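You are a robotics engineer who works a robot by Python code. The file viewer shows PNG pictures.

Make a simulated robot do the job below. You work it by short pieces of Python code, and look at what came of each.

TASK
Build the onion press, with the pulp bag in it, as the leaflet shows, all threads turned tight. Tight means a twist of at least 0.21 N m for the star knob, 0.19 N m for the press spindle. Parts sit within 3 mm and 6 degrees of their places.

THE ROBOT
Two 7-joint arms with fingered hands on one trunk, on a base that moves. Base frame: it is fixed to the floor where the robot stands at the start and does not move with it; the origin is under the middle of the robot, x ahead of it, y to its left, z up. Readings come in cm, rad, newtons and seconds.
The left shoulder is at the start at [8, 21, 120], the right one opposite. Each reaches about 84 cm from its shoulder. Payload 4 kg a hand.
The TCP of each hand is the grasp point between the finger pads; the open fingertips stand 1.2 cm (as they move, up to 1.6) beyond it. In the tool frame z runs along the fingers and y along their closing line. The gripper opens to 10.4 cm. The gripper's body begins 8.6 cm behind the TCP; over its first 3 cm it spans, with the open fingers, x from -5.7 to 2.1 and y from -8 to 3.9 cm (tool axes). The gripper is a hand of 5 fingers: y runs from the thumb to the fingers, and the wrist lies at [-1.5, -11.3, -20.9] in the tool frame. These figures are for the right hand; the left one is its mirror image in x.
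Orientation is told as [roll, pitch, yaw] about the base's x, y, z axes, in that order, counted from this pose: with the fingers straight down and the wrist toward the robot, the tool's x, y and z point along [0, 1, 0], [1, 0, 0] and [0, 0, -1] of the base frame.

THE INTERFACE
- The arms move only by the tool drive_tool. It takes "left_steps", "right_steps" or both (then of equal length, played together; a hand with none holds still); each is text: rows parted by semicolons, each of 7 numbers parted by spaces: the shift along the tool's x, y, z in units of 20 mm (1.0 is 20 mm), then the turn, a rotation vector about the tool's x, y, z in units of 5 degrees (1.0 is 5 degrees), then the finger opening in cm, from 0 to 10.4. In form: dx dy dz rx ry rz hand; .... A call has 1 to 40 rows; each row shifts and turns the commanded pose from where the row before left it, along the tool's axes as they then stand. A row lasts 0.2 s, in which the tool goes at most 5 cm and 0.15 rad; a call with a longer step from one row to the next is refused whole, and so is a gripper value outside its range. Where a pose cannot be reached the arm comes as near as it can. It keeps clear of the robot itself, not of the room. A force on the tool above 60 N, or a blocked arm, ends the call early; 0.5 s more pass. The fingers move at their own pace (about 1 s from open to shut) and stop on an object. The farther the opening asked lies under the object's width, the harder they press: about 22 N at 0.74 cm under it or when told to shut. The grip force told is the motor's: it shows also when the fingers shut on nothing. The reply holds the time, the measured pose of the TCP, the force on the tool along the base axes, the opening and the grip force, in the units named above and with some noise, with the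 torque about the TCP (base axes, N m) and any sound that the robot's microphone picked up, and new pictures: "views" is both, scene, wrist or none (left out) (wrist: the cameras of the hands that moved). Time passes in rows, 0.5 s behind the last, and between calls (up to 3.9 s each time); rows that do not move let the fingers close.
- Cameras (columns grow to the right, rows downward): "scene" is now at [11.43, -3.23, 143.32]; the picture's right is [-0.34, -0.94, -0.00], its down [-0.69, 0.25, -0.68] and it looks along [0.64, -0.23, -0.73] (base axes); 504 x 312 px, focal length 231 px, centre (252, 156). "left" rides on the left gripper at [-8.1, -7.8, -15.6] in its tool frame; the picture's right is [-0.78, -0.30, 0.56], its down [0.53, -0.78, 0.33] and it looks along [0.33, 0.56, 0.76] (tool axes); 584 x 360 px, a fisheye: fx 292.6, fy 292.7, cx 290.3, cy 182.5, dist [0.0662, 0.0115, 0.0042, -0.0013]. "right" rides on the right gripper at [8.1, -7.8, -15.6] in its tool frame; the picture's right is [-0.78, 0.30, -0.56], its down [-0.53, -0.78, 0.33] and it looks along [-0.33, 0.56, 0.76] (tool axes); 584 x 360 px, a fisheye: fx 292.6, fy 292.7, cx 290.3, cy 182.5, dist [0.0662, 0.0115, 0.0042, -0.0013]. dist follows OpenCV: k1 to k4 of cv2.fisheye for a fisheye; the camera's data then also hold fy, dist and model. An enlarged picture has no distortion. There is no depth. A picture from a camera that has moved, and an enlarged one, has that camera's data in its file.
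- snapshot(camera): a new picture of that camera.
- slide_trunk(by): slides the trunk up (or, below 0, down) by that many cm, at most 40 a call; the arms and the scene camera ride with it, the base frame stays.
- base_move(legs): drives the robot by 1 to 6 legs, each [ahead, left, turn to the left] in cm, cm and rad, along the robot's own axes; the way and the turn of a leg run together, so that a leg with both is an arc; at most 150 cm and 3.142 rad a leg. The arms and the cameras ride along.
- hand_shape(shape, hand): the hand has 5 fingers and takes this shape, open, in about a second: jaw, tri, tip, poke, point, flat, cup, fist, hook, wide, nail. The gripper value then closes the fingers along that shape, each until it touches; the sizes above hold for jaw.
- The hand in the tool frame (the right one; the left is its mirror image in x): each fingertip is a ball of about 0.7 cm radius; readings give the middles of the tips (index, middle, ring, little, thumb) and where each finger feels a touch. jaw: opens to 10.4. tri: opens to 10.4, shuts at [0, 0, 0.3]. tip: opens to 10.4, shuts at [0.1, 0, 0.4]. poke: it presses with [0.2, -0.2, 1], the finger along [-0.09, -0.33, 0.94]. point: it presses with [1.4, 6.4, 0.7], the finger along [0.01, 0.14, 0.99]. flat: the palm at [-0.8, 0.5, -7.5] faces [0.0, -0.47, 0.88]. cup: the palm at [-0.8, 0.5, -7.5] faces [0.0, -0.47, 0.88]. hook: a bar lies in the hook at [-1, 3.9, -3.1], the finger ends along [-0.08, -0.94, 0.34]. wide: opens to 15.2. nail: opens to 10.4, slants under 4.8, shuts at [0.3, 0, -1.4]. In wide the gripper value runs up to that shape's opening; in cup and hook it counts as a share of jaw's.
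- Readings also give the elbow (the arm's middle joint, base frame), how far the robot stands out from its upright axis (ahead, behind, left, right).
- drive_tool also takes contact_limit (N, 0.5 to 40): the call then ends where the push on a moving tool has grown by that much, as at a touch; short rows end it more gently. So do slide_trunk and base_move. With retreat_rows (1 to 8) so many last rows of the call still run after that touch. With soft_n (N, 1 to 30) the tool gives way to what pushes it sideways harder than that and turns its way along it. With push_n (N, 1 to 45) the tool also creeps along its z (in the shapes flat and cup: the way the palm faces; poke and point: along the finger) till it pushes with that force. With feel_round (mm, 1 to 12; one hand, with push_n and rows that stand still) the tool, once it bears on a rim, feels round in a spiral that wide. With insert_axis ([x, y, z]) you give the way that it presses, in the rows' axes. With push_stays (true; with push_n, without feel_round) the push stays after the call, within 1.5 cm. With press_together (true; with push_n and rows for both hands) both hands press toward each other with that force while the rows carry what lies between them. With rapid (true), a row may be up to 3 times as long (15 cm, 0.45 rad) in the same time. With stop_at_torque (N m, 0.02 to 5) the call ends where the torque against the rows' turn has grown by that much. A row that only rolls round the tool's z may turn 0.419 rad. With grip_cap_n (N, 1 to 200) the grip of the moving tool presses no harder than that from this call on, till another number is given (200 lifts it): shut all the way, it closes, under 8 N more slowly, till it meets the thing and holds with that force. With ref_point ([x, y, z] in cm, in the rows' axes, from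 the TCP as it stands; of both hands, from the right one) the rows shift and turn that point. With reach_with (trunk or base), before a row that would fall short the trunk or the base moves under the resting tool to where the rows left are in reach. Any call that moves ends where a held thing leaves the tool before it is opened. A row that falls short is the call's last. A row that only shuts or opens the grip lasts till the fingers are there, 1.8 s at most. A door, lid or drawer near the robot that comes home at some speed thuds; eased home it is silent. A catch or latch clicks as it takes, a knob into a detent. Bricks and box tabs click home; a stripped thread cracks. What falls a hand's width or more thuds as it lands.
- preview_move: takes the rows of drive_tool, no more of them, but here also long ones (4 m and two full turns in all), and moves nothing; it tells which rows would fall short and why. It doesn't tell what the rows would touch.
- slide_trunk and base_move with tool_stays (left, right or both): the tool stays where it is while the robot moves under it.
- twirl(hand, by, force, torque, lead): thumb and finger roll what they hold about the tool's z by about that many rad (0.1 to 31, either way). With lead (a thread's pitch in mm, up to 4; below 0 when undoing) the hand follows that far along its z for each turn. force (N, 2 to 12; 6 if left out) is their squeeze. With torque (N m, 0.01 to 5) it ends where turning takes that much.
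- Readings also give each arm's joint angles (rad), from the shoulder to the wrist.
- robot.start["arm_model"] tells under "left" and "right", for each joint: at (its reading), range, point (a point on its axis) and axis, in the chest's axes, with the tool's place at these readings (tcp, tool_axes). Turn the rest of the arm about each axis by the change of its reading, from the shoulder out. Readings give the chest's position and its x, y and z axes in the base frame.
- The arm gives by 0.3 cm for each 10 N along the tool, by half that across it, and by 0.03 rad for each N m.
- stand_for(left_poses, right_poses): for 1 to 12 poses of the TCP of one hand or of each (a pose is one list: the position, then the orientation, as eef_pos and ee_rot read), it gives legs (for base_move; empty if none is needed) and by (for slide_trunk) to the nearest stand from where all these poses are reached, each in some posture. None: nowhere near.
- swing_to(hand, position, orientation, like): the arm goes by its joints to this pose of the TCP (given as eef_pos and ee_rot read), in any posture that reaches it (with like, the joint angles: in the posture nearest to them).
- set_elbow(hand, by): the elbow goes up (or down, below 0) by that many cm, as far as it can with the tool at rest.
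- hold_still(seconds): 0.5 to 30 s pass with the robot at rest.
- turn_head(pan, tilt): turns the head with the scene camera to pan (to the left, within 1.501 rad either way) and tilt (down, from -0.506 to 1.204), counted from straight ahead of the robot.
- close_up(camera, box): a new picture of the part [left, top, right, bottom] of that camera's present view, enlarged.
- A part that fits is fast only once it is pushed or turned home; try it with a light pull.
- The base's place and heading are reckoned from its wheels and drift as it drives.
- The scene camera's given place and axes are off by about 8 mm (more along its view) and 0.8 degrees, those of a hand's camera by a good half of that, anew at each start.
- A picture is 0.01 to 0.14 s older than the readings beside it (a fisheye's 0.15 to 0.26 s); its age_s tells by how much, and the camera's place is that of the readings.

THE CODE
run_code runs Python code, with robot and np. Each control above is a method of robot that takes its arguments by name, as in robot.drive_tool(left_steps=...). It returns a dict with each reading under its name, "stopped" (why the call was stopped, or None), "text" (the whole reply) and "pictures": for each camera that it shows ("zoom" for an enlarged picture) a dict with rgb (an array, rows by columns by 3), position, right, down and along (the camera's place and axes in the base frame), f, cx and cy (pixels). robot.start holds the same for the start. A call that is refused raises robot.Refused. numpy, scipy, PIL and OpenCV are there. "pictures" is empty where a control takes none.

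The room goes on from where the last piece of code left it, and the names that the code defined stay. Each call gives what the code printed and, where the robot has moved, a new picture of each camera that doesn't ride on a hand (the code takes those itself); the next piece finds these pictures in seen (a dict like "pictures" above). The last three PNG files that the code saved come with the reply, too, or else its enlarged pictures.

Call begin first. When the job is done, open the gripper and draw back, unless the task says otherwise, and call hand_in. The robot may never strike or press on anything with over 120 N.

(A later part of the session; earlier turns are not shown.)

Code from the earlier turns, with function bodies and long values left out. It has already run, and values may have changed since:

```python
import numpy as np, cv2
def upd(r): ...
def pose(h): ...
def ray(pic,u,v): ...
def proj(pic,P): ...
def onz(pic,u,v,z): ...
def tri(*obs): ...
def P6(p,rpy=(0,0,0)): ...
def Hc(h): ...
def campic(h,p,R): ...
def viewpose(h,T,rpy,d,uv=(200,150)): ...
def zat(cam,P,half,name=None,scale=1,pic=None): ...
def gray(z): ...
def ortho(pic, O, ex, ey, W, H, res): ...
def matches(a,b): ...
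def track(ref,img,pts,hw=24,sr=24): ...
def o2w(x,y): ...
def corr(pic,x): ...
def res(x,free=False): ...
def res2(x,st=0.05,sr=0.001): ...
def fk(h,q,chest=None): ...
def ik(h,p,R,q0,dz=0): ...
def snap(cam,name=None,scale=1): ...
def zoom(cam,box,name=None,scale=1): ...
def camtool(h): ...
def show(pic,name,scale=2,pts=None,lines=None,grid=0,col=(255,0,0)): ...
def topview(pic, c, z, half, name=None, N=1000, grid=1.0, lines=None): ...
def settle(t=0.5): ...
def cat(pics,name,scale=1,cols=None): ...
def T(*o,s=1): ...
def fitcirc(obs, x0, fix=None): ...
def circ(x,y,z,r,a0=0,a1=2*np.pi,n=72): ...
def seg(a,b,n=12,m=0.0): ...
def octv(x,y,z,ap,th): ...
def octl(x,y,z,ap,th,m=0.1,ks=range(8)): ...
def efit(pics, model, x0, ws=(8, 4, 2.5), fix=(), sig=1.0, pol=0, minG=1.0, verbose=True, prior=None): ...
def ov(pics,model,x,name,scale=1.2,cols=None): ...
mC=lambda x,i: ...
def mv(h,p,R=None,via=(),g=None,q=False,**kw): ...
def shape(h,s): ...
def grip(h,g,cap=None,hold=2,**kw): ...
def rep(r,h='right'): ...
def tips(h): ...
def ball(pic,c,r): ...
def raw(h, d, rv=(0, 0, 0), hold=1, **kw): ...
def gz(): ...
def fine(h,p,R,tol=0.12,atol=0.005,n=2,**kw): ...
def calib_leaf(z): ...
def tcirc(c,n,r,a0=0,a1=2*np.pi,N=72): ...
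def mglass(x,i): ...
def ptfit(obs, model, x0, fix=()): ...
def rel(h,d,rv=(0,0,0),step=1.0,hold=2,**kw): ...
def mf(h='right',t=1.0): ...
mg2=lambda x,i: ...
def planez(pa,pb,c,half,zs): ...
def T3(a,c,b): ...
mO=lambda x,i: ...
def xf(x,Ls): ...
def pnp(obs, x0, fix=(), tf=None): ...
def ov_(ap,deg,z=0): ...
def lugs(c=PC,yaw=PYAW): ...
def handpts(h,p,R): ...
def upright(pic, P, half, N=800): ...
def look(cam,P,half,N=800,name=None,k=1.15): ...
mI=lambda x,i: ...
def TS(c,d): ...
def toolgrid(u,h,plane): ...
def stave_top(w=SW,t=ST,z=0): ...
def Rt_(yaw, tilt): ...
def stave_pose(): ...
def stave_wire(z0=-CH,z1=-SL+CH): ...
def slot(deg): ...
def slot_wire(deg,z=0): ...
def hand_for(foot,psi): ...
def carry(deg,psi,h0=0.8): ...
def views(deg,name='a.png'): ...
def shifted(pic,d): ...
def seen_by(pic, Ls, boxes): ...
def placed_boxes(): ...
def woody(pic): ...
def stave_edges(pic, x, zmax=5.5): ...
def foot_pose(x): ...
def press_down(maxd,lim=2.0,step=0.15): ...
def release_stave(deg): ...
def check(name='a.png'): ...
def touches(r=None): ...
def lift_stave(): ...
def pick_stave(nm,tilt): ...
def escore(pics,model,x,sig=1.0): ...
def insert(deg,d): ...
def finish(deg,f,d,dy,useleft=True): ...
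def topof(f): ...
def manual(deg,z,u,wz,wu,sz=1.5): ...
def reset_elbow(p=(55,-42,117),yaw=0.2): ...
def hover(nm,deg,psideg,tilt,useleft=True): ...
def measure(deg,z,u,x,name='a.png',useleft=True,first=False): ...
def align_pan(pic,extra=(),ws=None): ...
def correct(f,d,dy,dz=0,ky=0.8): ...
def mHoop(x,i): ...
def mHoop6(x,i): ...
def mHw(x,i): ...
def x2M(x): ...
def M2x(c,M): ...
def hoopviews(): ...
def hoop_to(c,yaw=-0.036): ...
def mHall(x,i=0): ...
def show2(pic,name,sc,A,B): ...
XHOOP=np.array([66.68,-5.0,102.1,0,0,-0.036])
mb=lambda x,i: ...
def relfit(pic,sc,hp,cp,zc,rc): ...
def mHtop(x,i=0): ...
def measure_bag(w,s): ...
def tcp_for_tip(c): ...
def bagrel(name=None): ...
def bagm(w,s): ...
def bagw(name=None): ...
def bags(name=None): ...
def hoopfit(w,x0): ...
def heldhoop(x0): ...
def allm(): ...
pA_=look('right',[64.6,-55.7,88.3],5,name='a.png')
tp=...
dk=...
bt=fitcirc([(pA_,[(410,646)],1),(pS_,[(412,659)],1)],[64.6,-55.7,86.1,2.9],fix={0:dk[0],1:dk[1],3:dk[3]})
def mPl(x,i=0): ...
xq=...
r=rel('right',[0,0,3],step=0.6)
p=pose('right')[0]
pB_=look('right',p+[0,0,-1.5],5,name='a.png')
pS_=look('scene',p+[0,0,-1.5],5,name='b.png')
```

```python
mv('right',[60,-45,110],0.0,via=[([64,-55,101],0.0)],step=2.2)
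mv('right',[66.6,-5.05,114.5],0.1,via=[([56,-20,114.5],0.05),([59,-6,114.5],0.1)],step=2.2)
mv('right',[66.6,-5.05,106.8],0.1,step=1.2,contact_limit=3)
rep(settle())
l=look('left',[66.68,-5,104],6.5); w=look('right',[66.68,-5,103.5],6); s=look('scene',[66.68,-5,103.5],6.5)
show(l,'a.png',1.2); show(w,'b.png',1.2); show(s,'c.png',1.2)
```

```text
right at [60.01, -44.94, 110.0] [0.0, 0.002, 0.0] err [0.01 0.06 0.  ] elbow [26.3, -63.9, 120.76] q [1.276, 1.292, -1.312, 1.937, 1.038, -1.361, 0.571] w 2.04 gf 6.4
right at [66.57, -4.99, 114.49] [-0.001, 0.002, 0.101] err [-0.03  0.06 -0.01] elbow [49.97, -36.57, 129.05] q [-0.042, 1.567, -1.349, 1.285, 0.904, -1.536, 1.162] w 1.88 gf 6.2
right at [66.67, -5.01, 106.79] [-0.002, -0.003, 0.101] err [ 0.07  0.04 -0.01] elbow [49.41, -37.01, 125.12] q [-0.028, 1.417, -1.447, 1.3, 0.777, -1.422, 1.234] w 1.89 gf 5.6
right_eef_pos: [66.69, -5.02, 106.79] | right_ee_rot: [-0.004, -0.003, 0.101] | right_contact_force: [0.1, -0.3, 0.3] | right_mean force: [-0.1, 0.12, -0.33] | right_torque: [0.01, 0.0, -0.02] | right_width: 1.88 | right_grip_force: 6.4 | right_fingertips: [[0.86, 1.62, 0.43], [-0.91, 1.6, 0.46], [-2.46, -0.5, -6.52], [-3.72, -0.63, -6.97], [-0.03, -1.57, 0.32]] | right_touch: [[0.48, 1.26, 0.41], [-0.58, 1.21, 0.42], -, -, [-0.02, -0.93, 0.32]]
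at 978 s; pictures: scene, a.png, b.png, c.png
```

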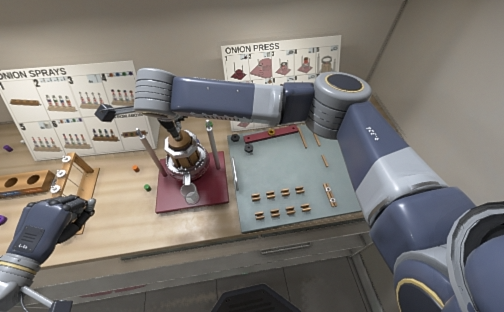

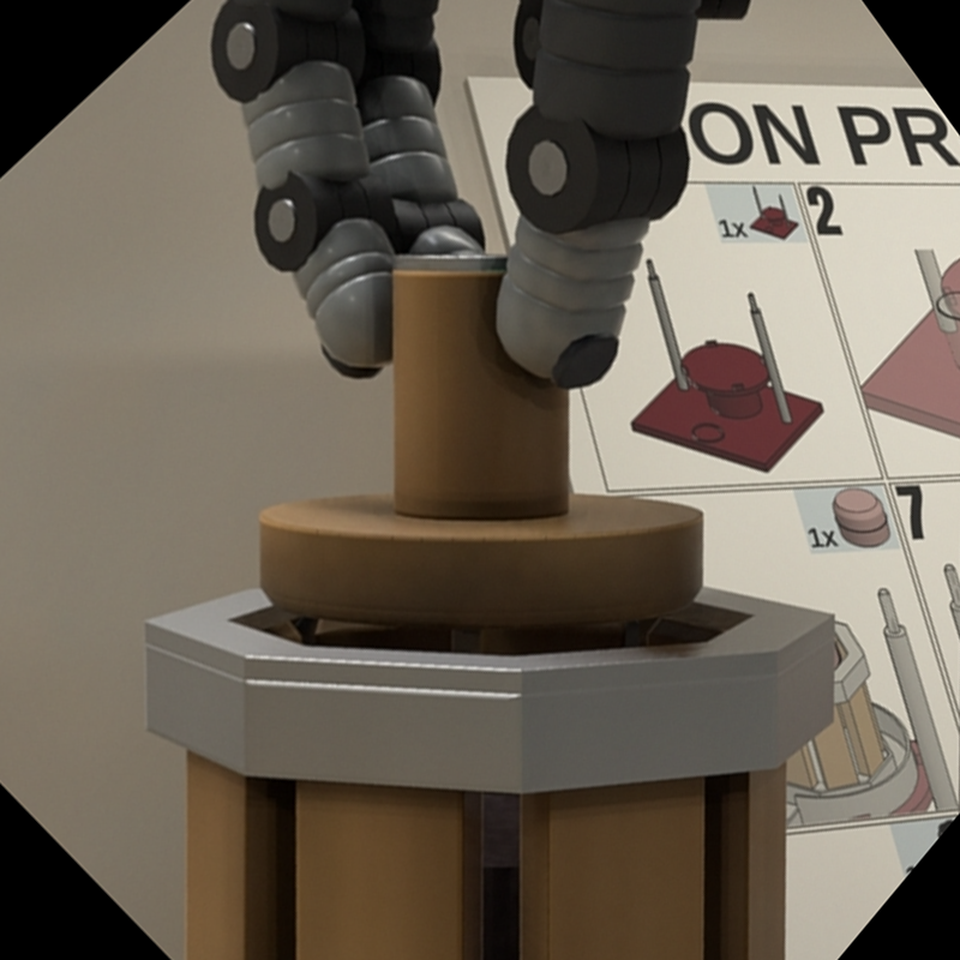

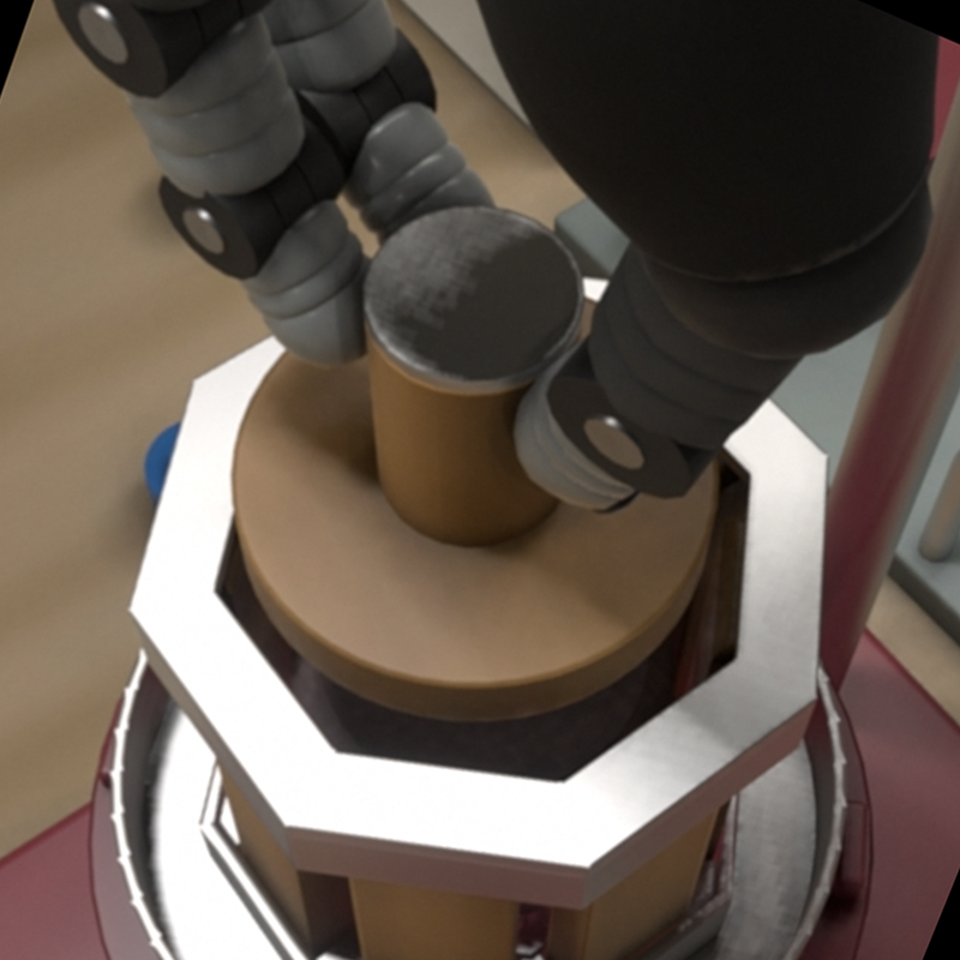

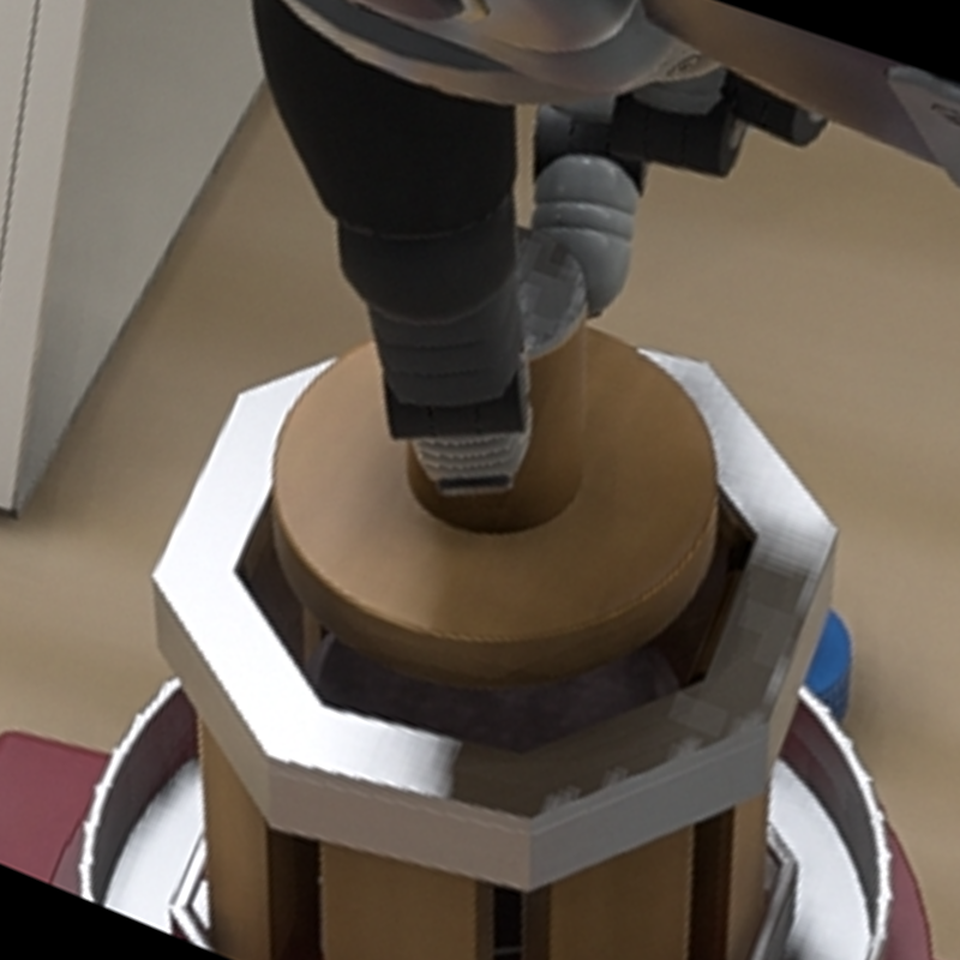

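```python
raw('right',[-0.2,0.05,-0.3],hold=2)
l=look('left',[66.68,-5,102.5],6.5); w=look('right',[66.68,-5,102.5],6); s=look('scene',[66.68,-5,102.5],6.5)
print(pose('right')[0])
def plfit(l,w,s,z0):
    xl=efit([l],lambda x,i:[circ(x[0],x[1],x[2],3.0,1.2,4.1)],[66.6,-5.03,z0],ws=(12,6,3),fix=(0,),verbose=False); z=xl[2]; print('z',z)
    for nm,pic,dy,a,ks in (('w',w,0,(0.6,3.6),[1,2,3,4]),('s',s,-0.1,(1.2,5.6),[2,3,4,6,7])):
        xq=efit([pic],lambda x,i:[circ(x[0],x[1],z,3.0,*a)],[66.65,-5.03+dy],ws=(14,8,4,2),verbose=False)
        xh=efit([pic],lambda x,i:octl(x[0],x[1],102.1,4.38,-0.032,ks=ks),[66.7,-5.1+dy],ws=(14,8,4,2),verbose=False)
        print(nm,'plate-hoop',xq-xh,'hoop',xh); show(pic,'b.png' if nm=='w' else 'c.png',1.2,lines=[circ(xq[0],xq[1],z,3.0)]+octl(xh[0],xh[1],102.1,4.38,-0.032))
    show(l,'a.png',1.2,lines=[circ(xl[0],xl[1],z,3.0)])
plfit(l,w,s,103.25)
```

```text
[ 66.46  -4.88 106.47]
z 103.21119919203603
w plate-hoop [0.037 0.18 ] hoop [66.675 -5.2  ]
s plate-hoop [-0.036  0.163] hoop [66.688 -5.231]
at 979 s; pictures: scene, b.png, c.png, a.png
```

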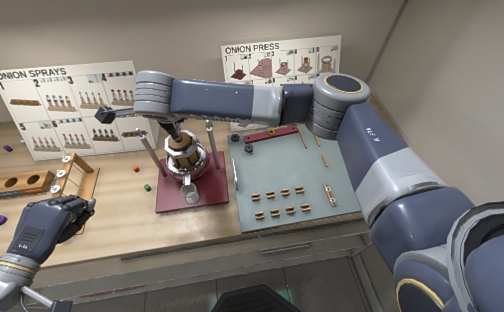

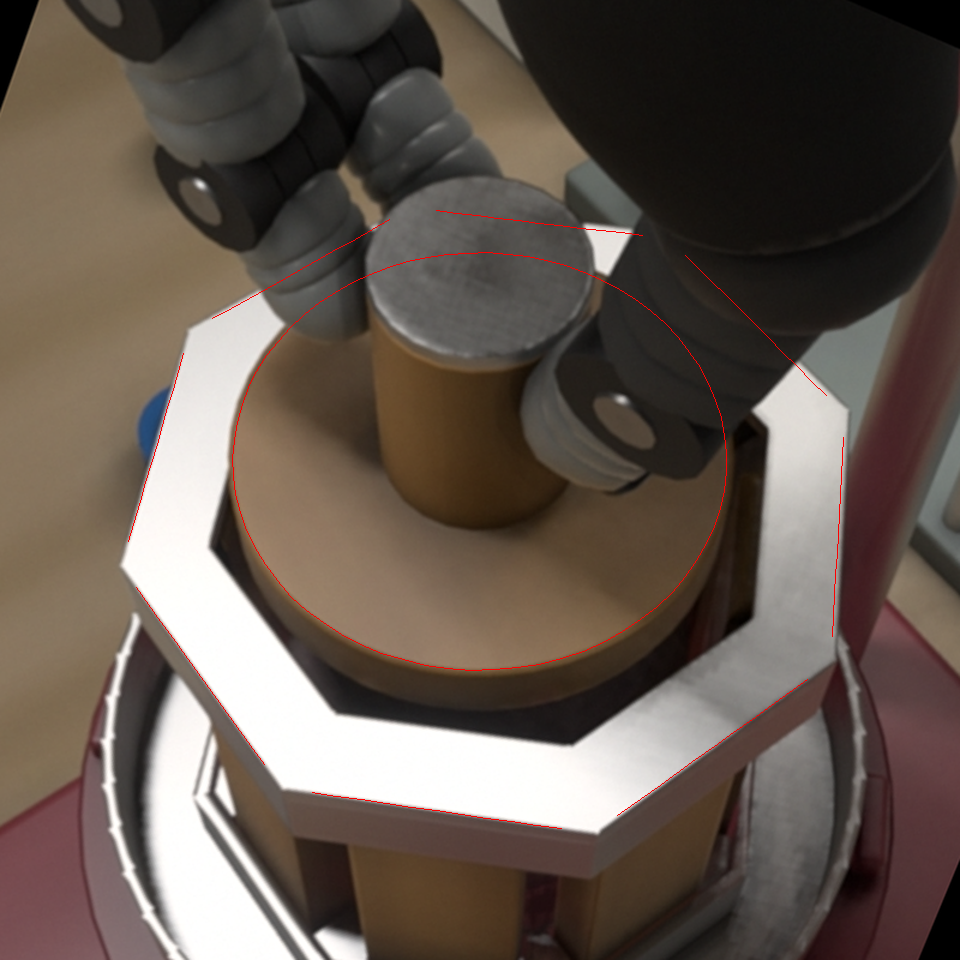

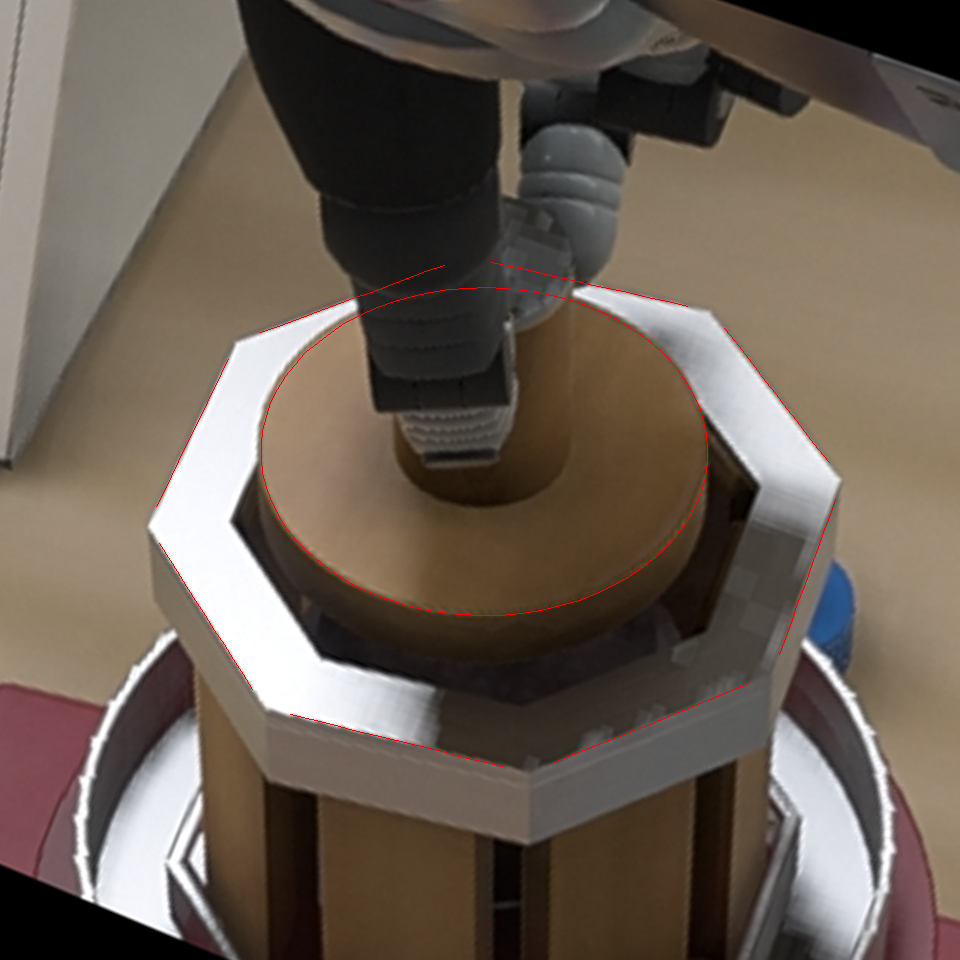

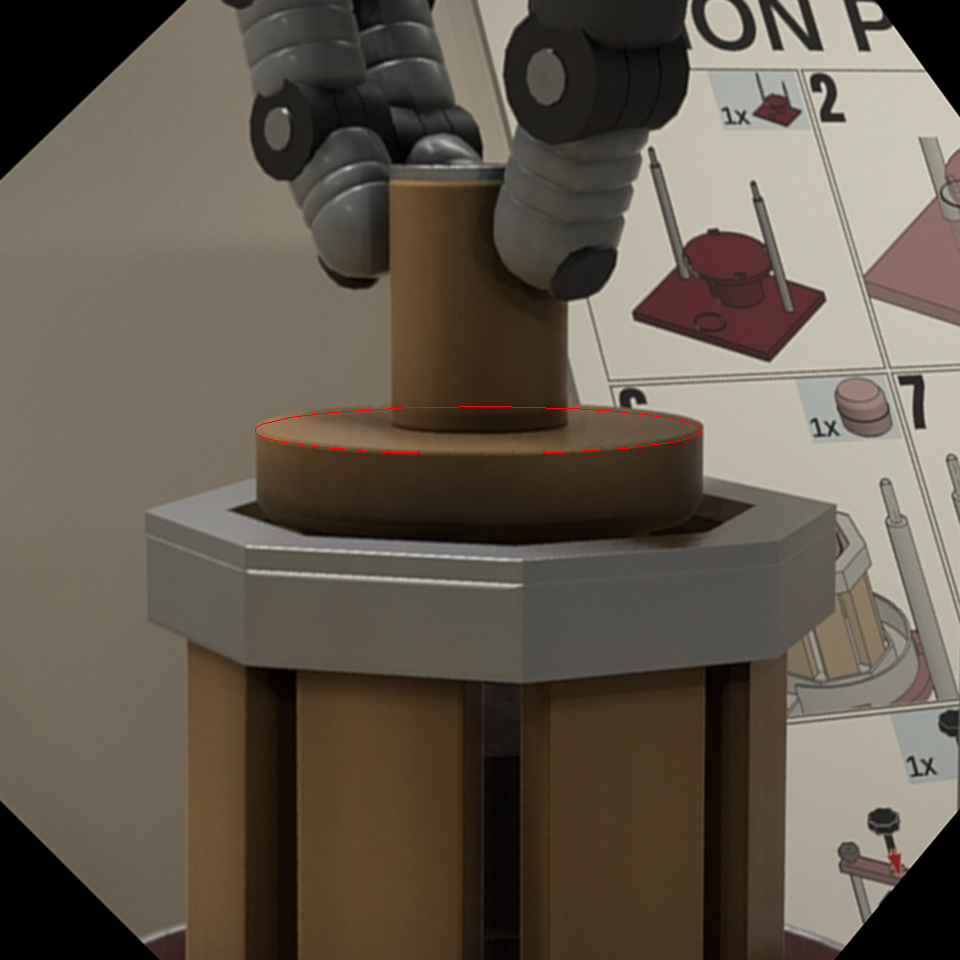

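```python
raw('right',[-0.05,-0.05,0],hold=1)
r,d,fm=press_down(2.4,lim=2.5,step=0.2); print(pose('right')[0])
def plfit2(z):
    w=look('right',[66.68,-5,101.5],6); s=look('scene',[66.68,-5,101.5],6.5); l=look('left',[66.68,-5,101.5],6.5)
    xl=efit([l],lambda x,i:[seg([x[0]+sg*0.45*1.2,x[1]+sg*0.89*1.2,102.4],[x[0]+sg*0.45*1.2,x[1]+sg*0.89*1.2,z-0.3]) for sg in (1,)],[66.62,-5.03],ws=(12,6,3),fix=(0,),verbose=False)
    for nm,pic,dy,a,ks in (('w',w,0,(0,6.28),[1,2,3,4]),('s',s,-0.1,(-2.5,0.5),[2,3,4,6,7])):
        xq=efit([pic],lambda x,i:[circ(x[0],x[1],z,1.2,*a)],[66.65,-5.03+dy],ws=(14,8,4,2),verbose=False)
        xh=efit([pic],lambda x,i:octl(x[0],x[1],102.1,4.38,-0.032,ks=ks),[66.7,-5.1+dy],ws=(14,8,4,2),verbose=False)
        print(nm,'cap-hoop',xq-xh,'hoop',xh); show(pic,'b.png' if nm=='w' else 'c.png',1.2,lines=[circ(xq[0],xq[1],z,1.2)]+octl(xh[0],xh[1],102.1,4.38,-0.032))
    show(l,'a.png',1.2,lines=[circ(66.62,-5.03,z,1.2)])
plfit2(106.65-d)
```

```text
went 2.34 free F [ 0.2   0.35 -0.48]
[ 66.39  -4.84 104.19]
w cap-hoop [0.069 0.085] hoop [66.695 -5.067]
s cap-hoop [-0.019  0.149] hoop [66.688 -5.236]
at 982 s; pictures: scene, b.png, c.png, a.png
```

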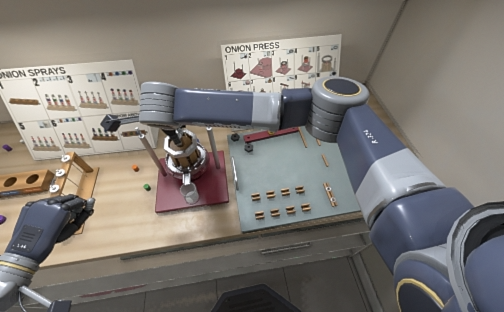

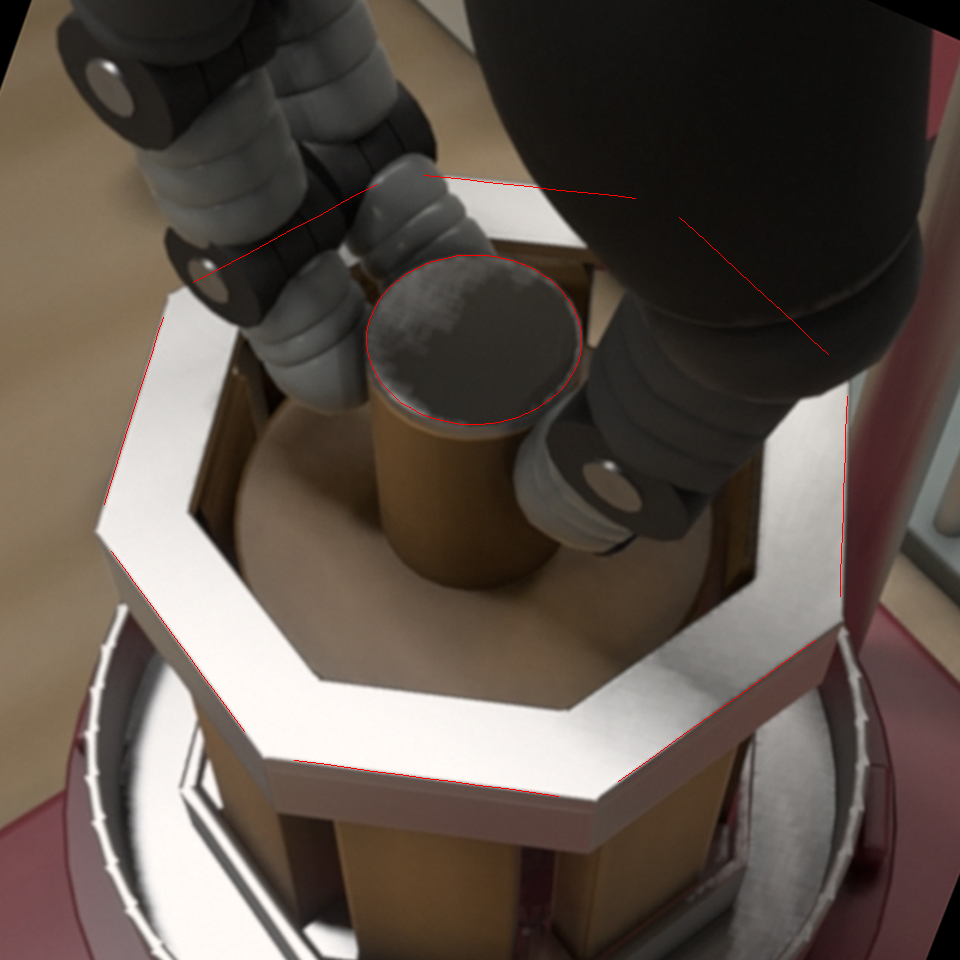

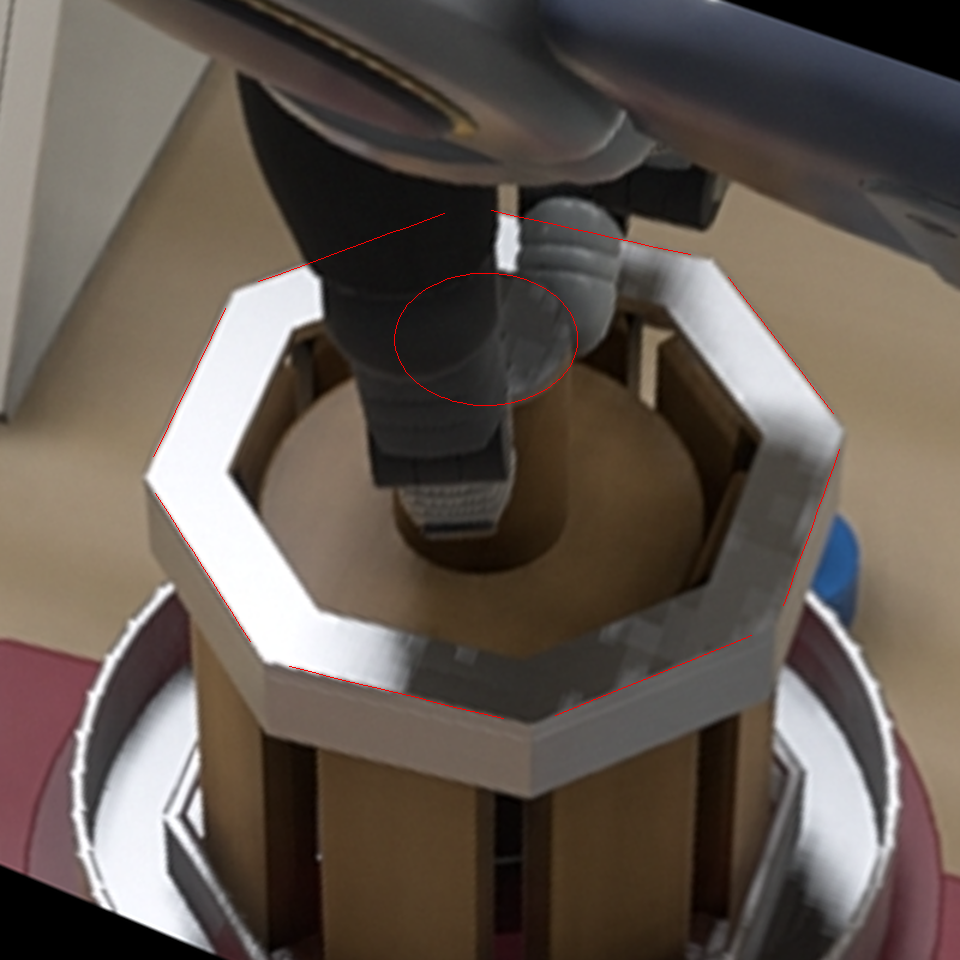

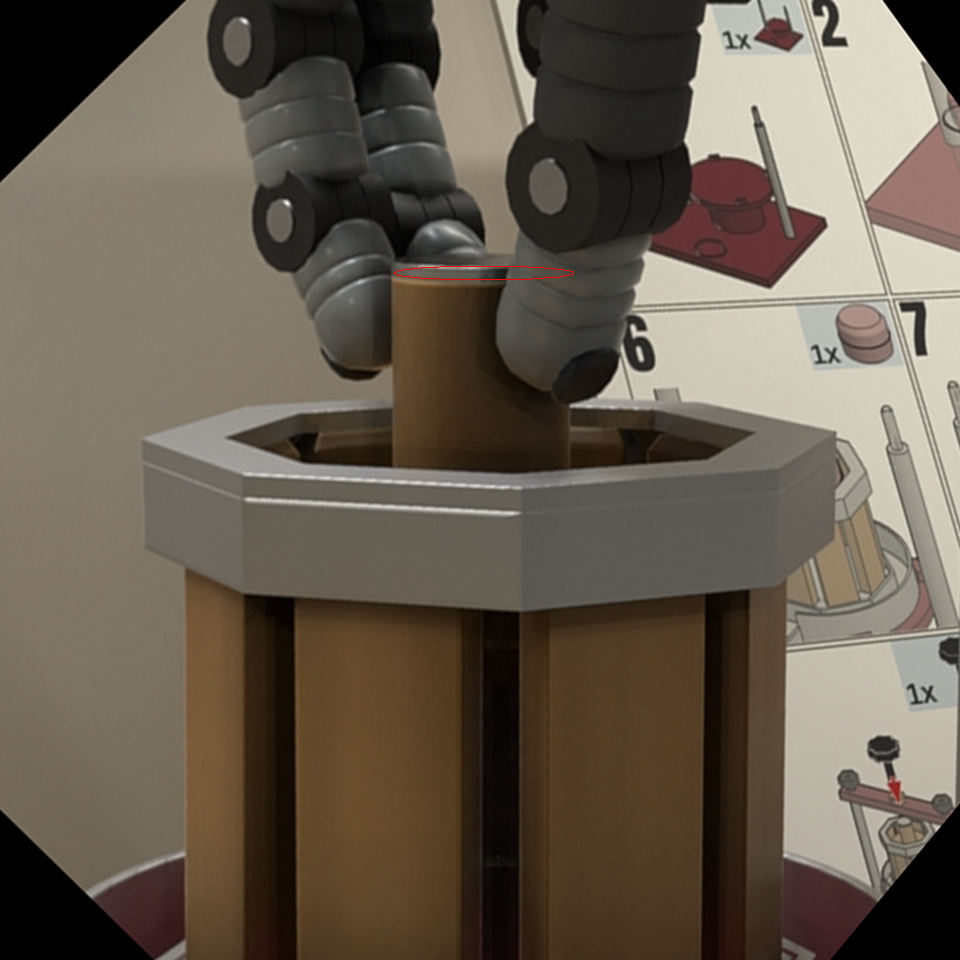

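```python
r,d,fm=press_down(1.0,lim=2.5,step=0.1); print(pose('right')[0])
grip('right',1.8,cap=3,hold=3); grip('right',3.0,hold=3)
r=rel('right',[0,0,3],step=0.6,contact_limit=3); print(r['stopped'])
mv('right',[68.5,-8.5,113.5],0.0,via=[([66.5,-5,112],0.0)],step=1.5); settle()
def allm(zp=100.35):
    w2=look('right',[66.68,-5,97],9,N=1100); s=look('scene',[66.68,-5,97],9,N=1100)
    for pic,dy,ab,a1,a2 in ((w2,0,(-2,2),[(1.2,2.6),(-2.8,-2.1)],[(1.3,2.9),(-2.9,-1.9)]),(s,-0.1,(-1.3,1.8),[(1.5,2.9),(-2.8,-1.2)],[(1.2,2.9),(-2.8,-0.9)])):
        xb=efit([pic],lambda x,i:[circ(x[0],x[1],zp+3.5,x[2])],[66.65,-5+dy,1.2],ws=(12,8,4,2),verbose=False)
        xpl=efit([pic],lambda x,i:[circ(x[0],x[1],93.05,x[2],*a) for a in a1],[66.6,-5.0+dy,6.73],ws=(8,5,3,2),verbose=False)
        xhh=efit([pic],lambda x,i:octl(x[0],x[1],102.1,x[3],x[2]),[66.7,-5.1+dy,-0.036,4.38],ws=(12,8,4,2),verbose=False)
        print('plat',xpl,'rel: cap',xb[:2]-xpl[:2],xb[2],'hoop',xhh[:2]-xpl[:2],xhh[2:])
        show(pic,'a.png' if dy==0 else 'b.png',1,lines=[circ(xb[0],xb[1],zp+3.5,xb[2]),circ(xpl[0],xpl[1],93.05,xpl[2])]+octl(xhh[0],xhh[1],102.1,xhh[3],xhh[2]))
allm()
l=look('left',[66.68,-5,101.5],6.5); show(l,'c.png',1.2,lines=[circ(66.62,-5.03,103.85,1.2)]+mHall(XHOOP))
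```

```text
went 0.52 stopped F [-0.11 -0.04  0.64]
[ 66.34  -4.88 103.67]
right_eef_pos: [66.33, -4.89, 103.64] | right_ee_rot: [-0.004, -0.003, 0.101] | right_contact_force: [0.5, -0.2, 1.0] | right_mean force: [0.39, 0.07, 1.34] | right_torque: [0.0, -0.01, -0.02] | right_width: 1.91 | right_grip_force: 0.0 | right_fingertips: [[0.86, 1.64, 0.32], [-0.91, 1.6, 0.46], [-2.46, -0.5, -6.52], [-3.75, -0.66, -7.08], [0.13, -1.67, 0.34]] | right_touch: [[0.46, 1.24, 0.39], [-0.67, 1.21, 0.4], -, -, [0.0, -0.97, 0.29]]
right_eef_pos: [66.39, -4.86, 103.59] | right_ee_rot: [-0.004, -0.003, 0.101] | right_contact_force: [-0.2, -0.1, -0.2] | right_mean force: [-0.03, -0.15, 0.1] | right_torque: [0.0, -0.01, 0.02] | right_width: 2.93 | right_grip_force: 0.1 | right_fingertips: [[0.8, 2.22, 0.37], [-0.87, 2.22, 0.39], [-2.5, -0.64, -5.58], [-3.69, -0.82, -6.35], [-0.01, -2.27, 0.21]]
None
right at [68.61, -8.5, 113.5] [-0.003, 0.001, -0.001] err [0.11 0.   0.  ] elbow [49.75, -38.42, 128.08] q [0.024, 1.539, -1.344, 1.288, 0.866, -1.553, 1.192] w 2.93 gf 0.1
plat [66.579 -4.952  6.767] rel: cap [-0.064  0.084] 1.1857593433608904 hoop [ 0.068 -0.1  ] [-0.028  4.365]
plat [66.544 -5.078  6.713] rel: cap [0.011 0.057] 1.2055518801900529 hoop [ 0.106 -0.131] [-0.028  4.366]
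at 992 s; pictures: scene, a.png, b.png, c.png
```

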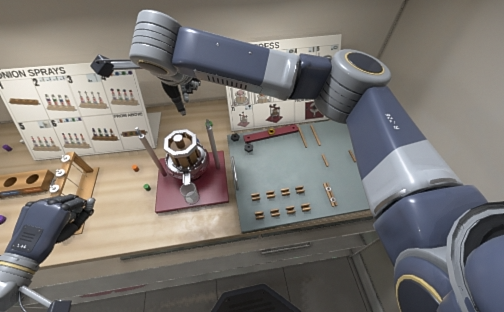

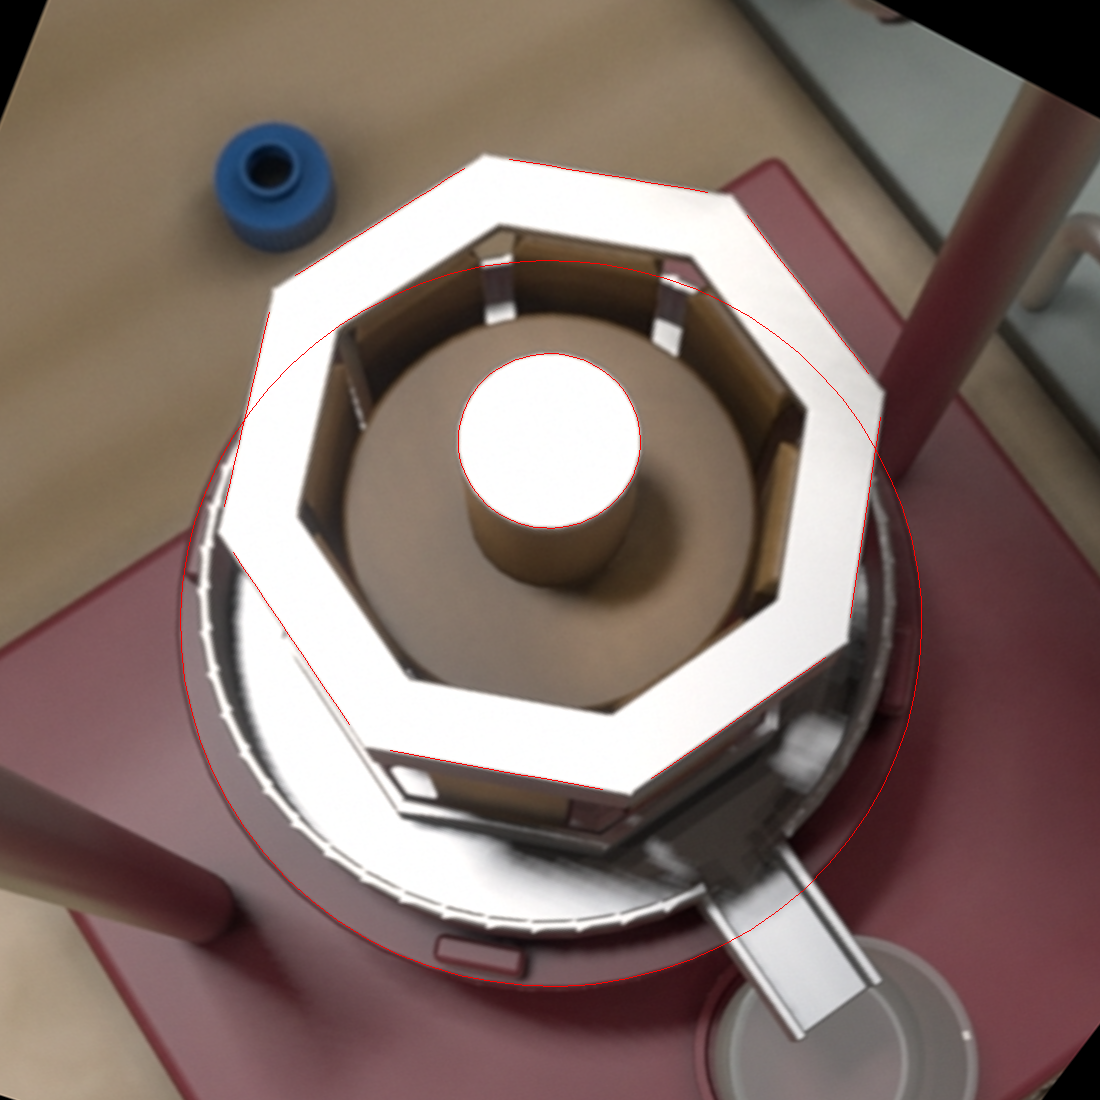

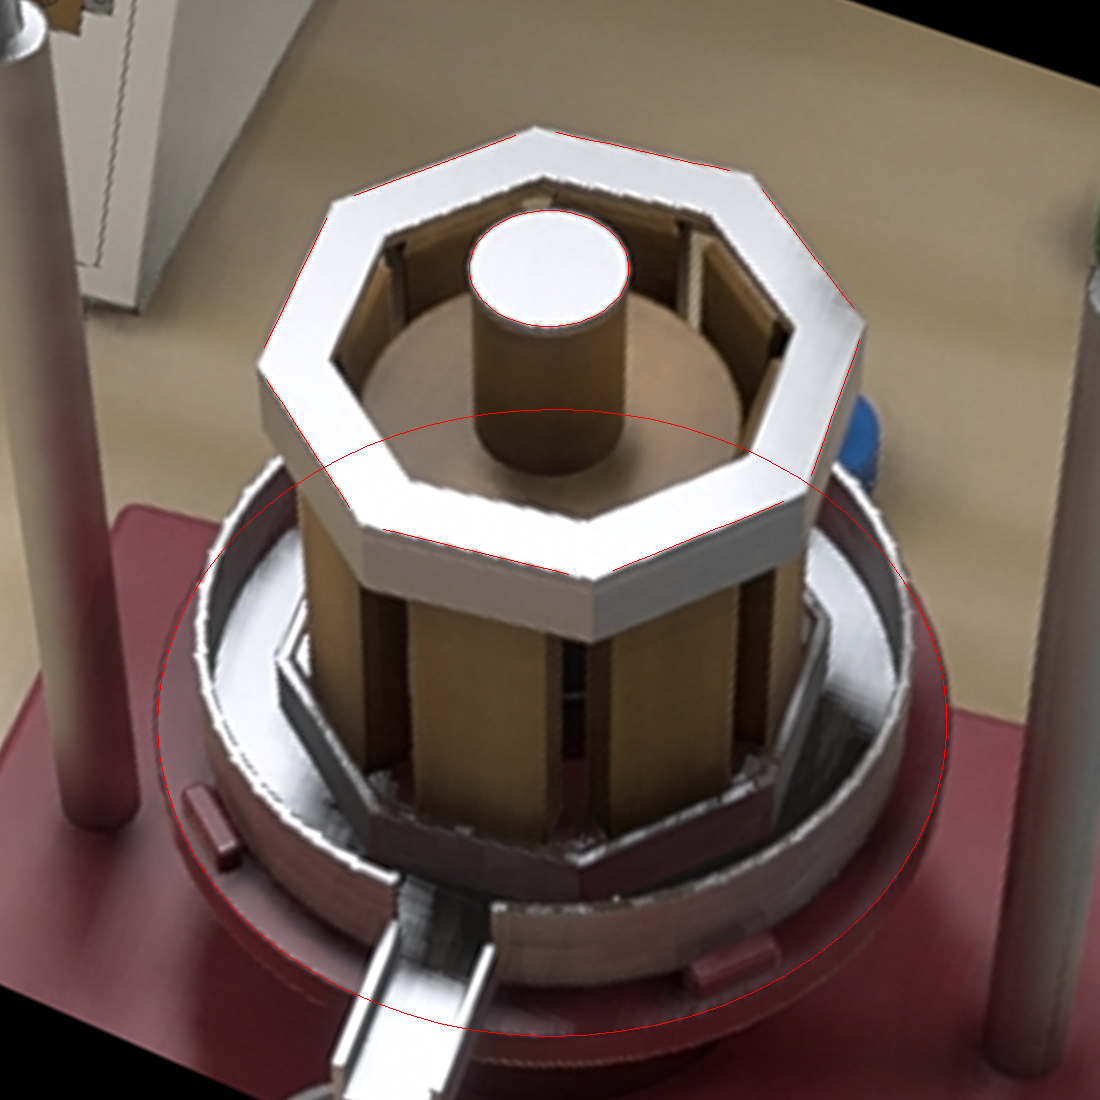

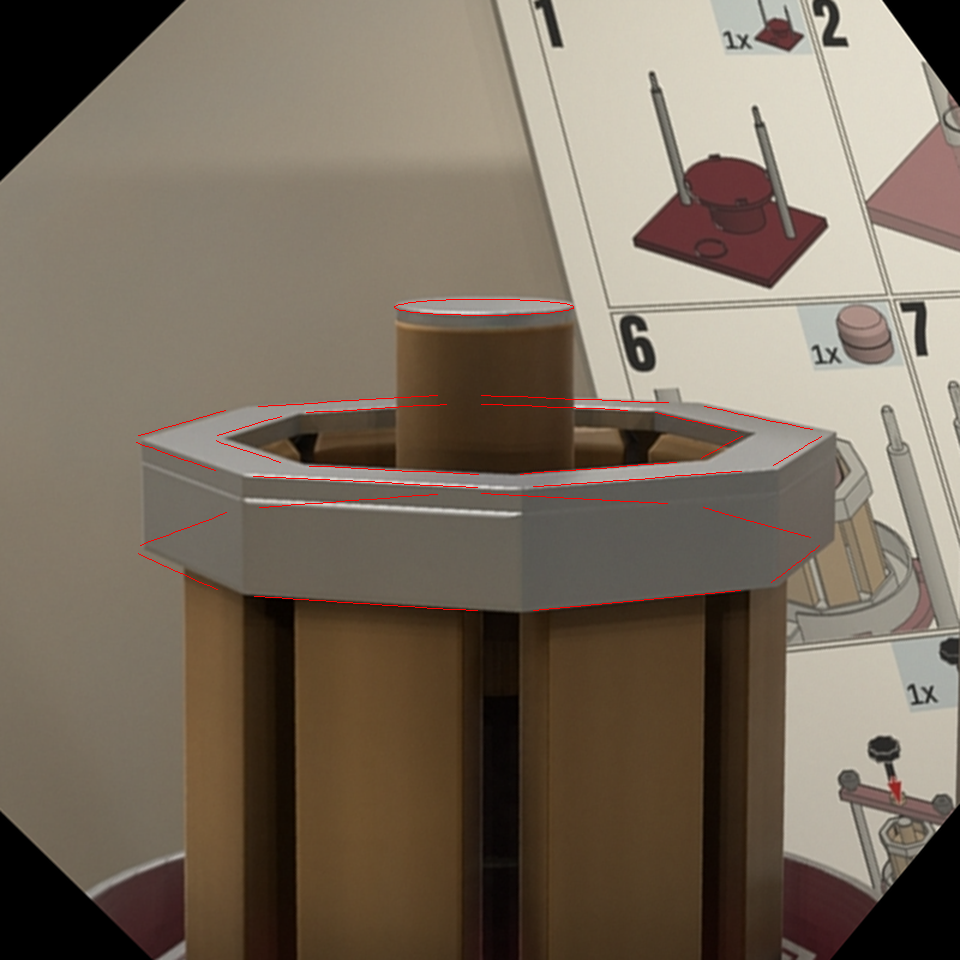

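```python
PL=np.array([66.89,3.79]); PR=np.array([66.26,-13.80])
mv('right',[57,-20,113.5],0.0,via=[([59,-8,114],0.0)],step=2.5,g=6.0)
mv('right',[72,-40,101],0.0,via=[([62,-32,110],0.0)],step=2.5); settle()
cA=zat('right',[77,-35,87.3],125,'a.png',1.6); cS=zat('scene',[77,-35,87.3],40,'b.png',2.5)
wr=snap('right','c.png',1.5)
```

```text
right at [56.98, -20.05, 113.56] [-0.005, 0.004, -0.002] err [-0.02 -0.05  0.06] elbow [45.45, -50.61, 126.64] q [0.449, 1.475, -1.314, 1.972, 0.925, -1.758, 1.358] w 5.91 gf 0.1
right at [71.98, -40.03, 100.97] [0.005, -0.005, 0.0] err [-0.02 -0.03 -0.03] elbow [36.22, -59.1, 119.46] q [0.887, 1.236, -1.475, 1.475, 0.857, -1.084, 0.646] w 5.91 gf 0.1
at 1002 s; pictures: scene, a.png, b.png, c.png
```

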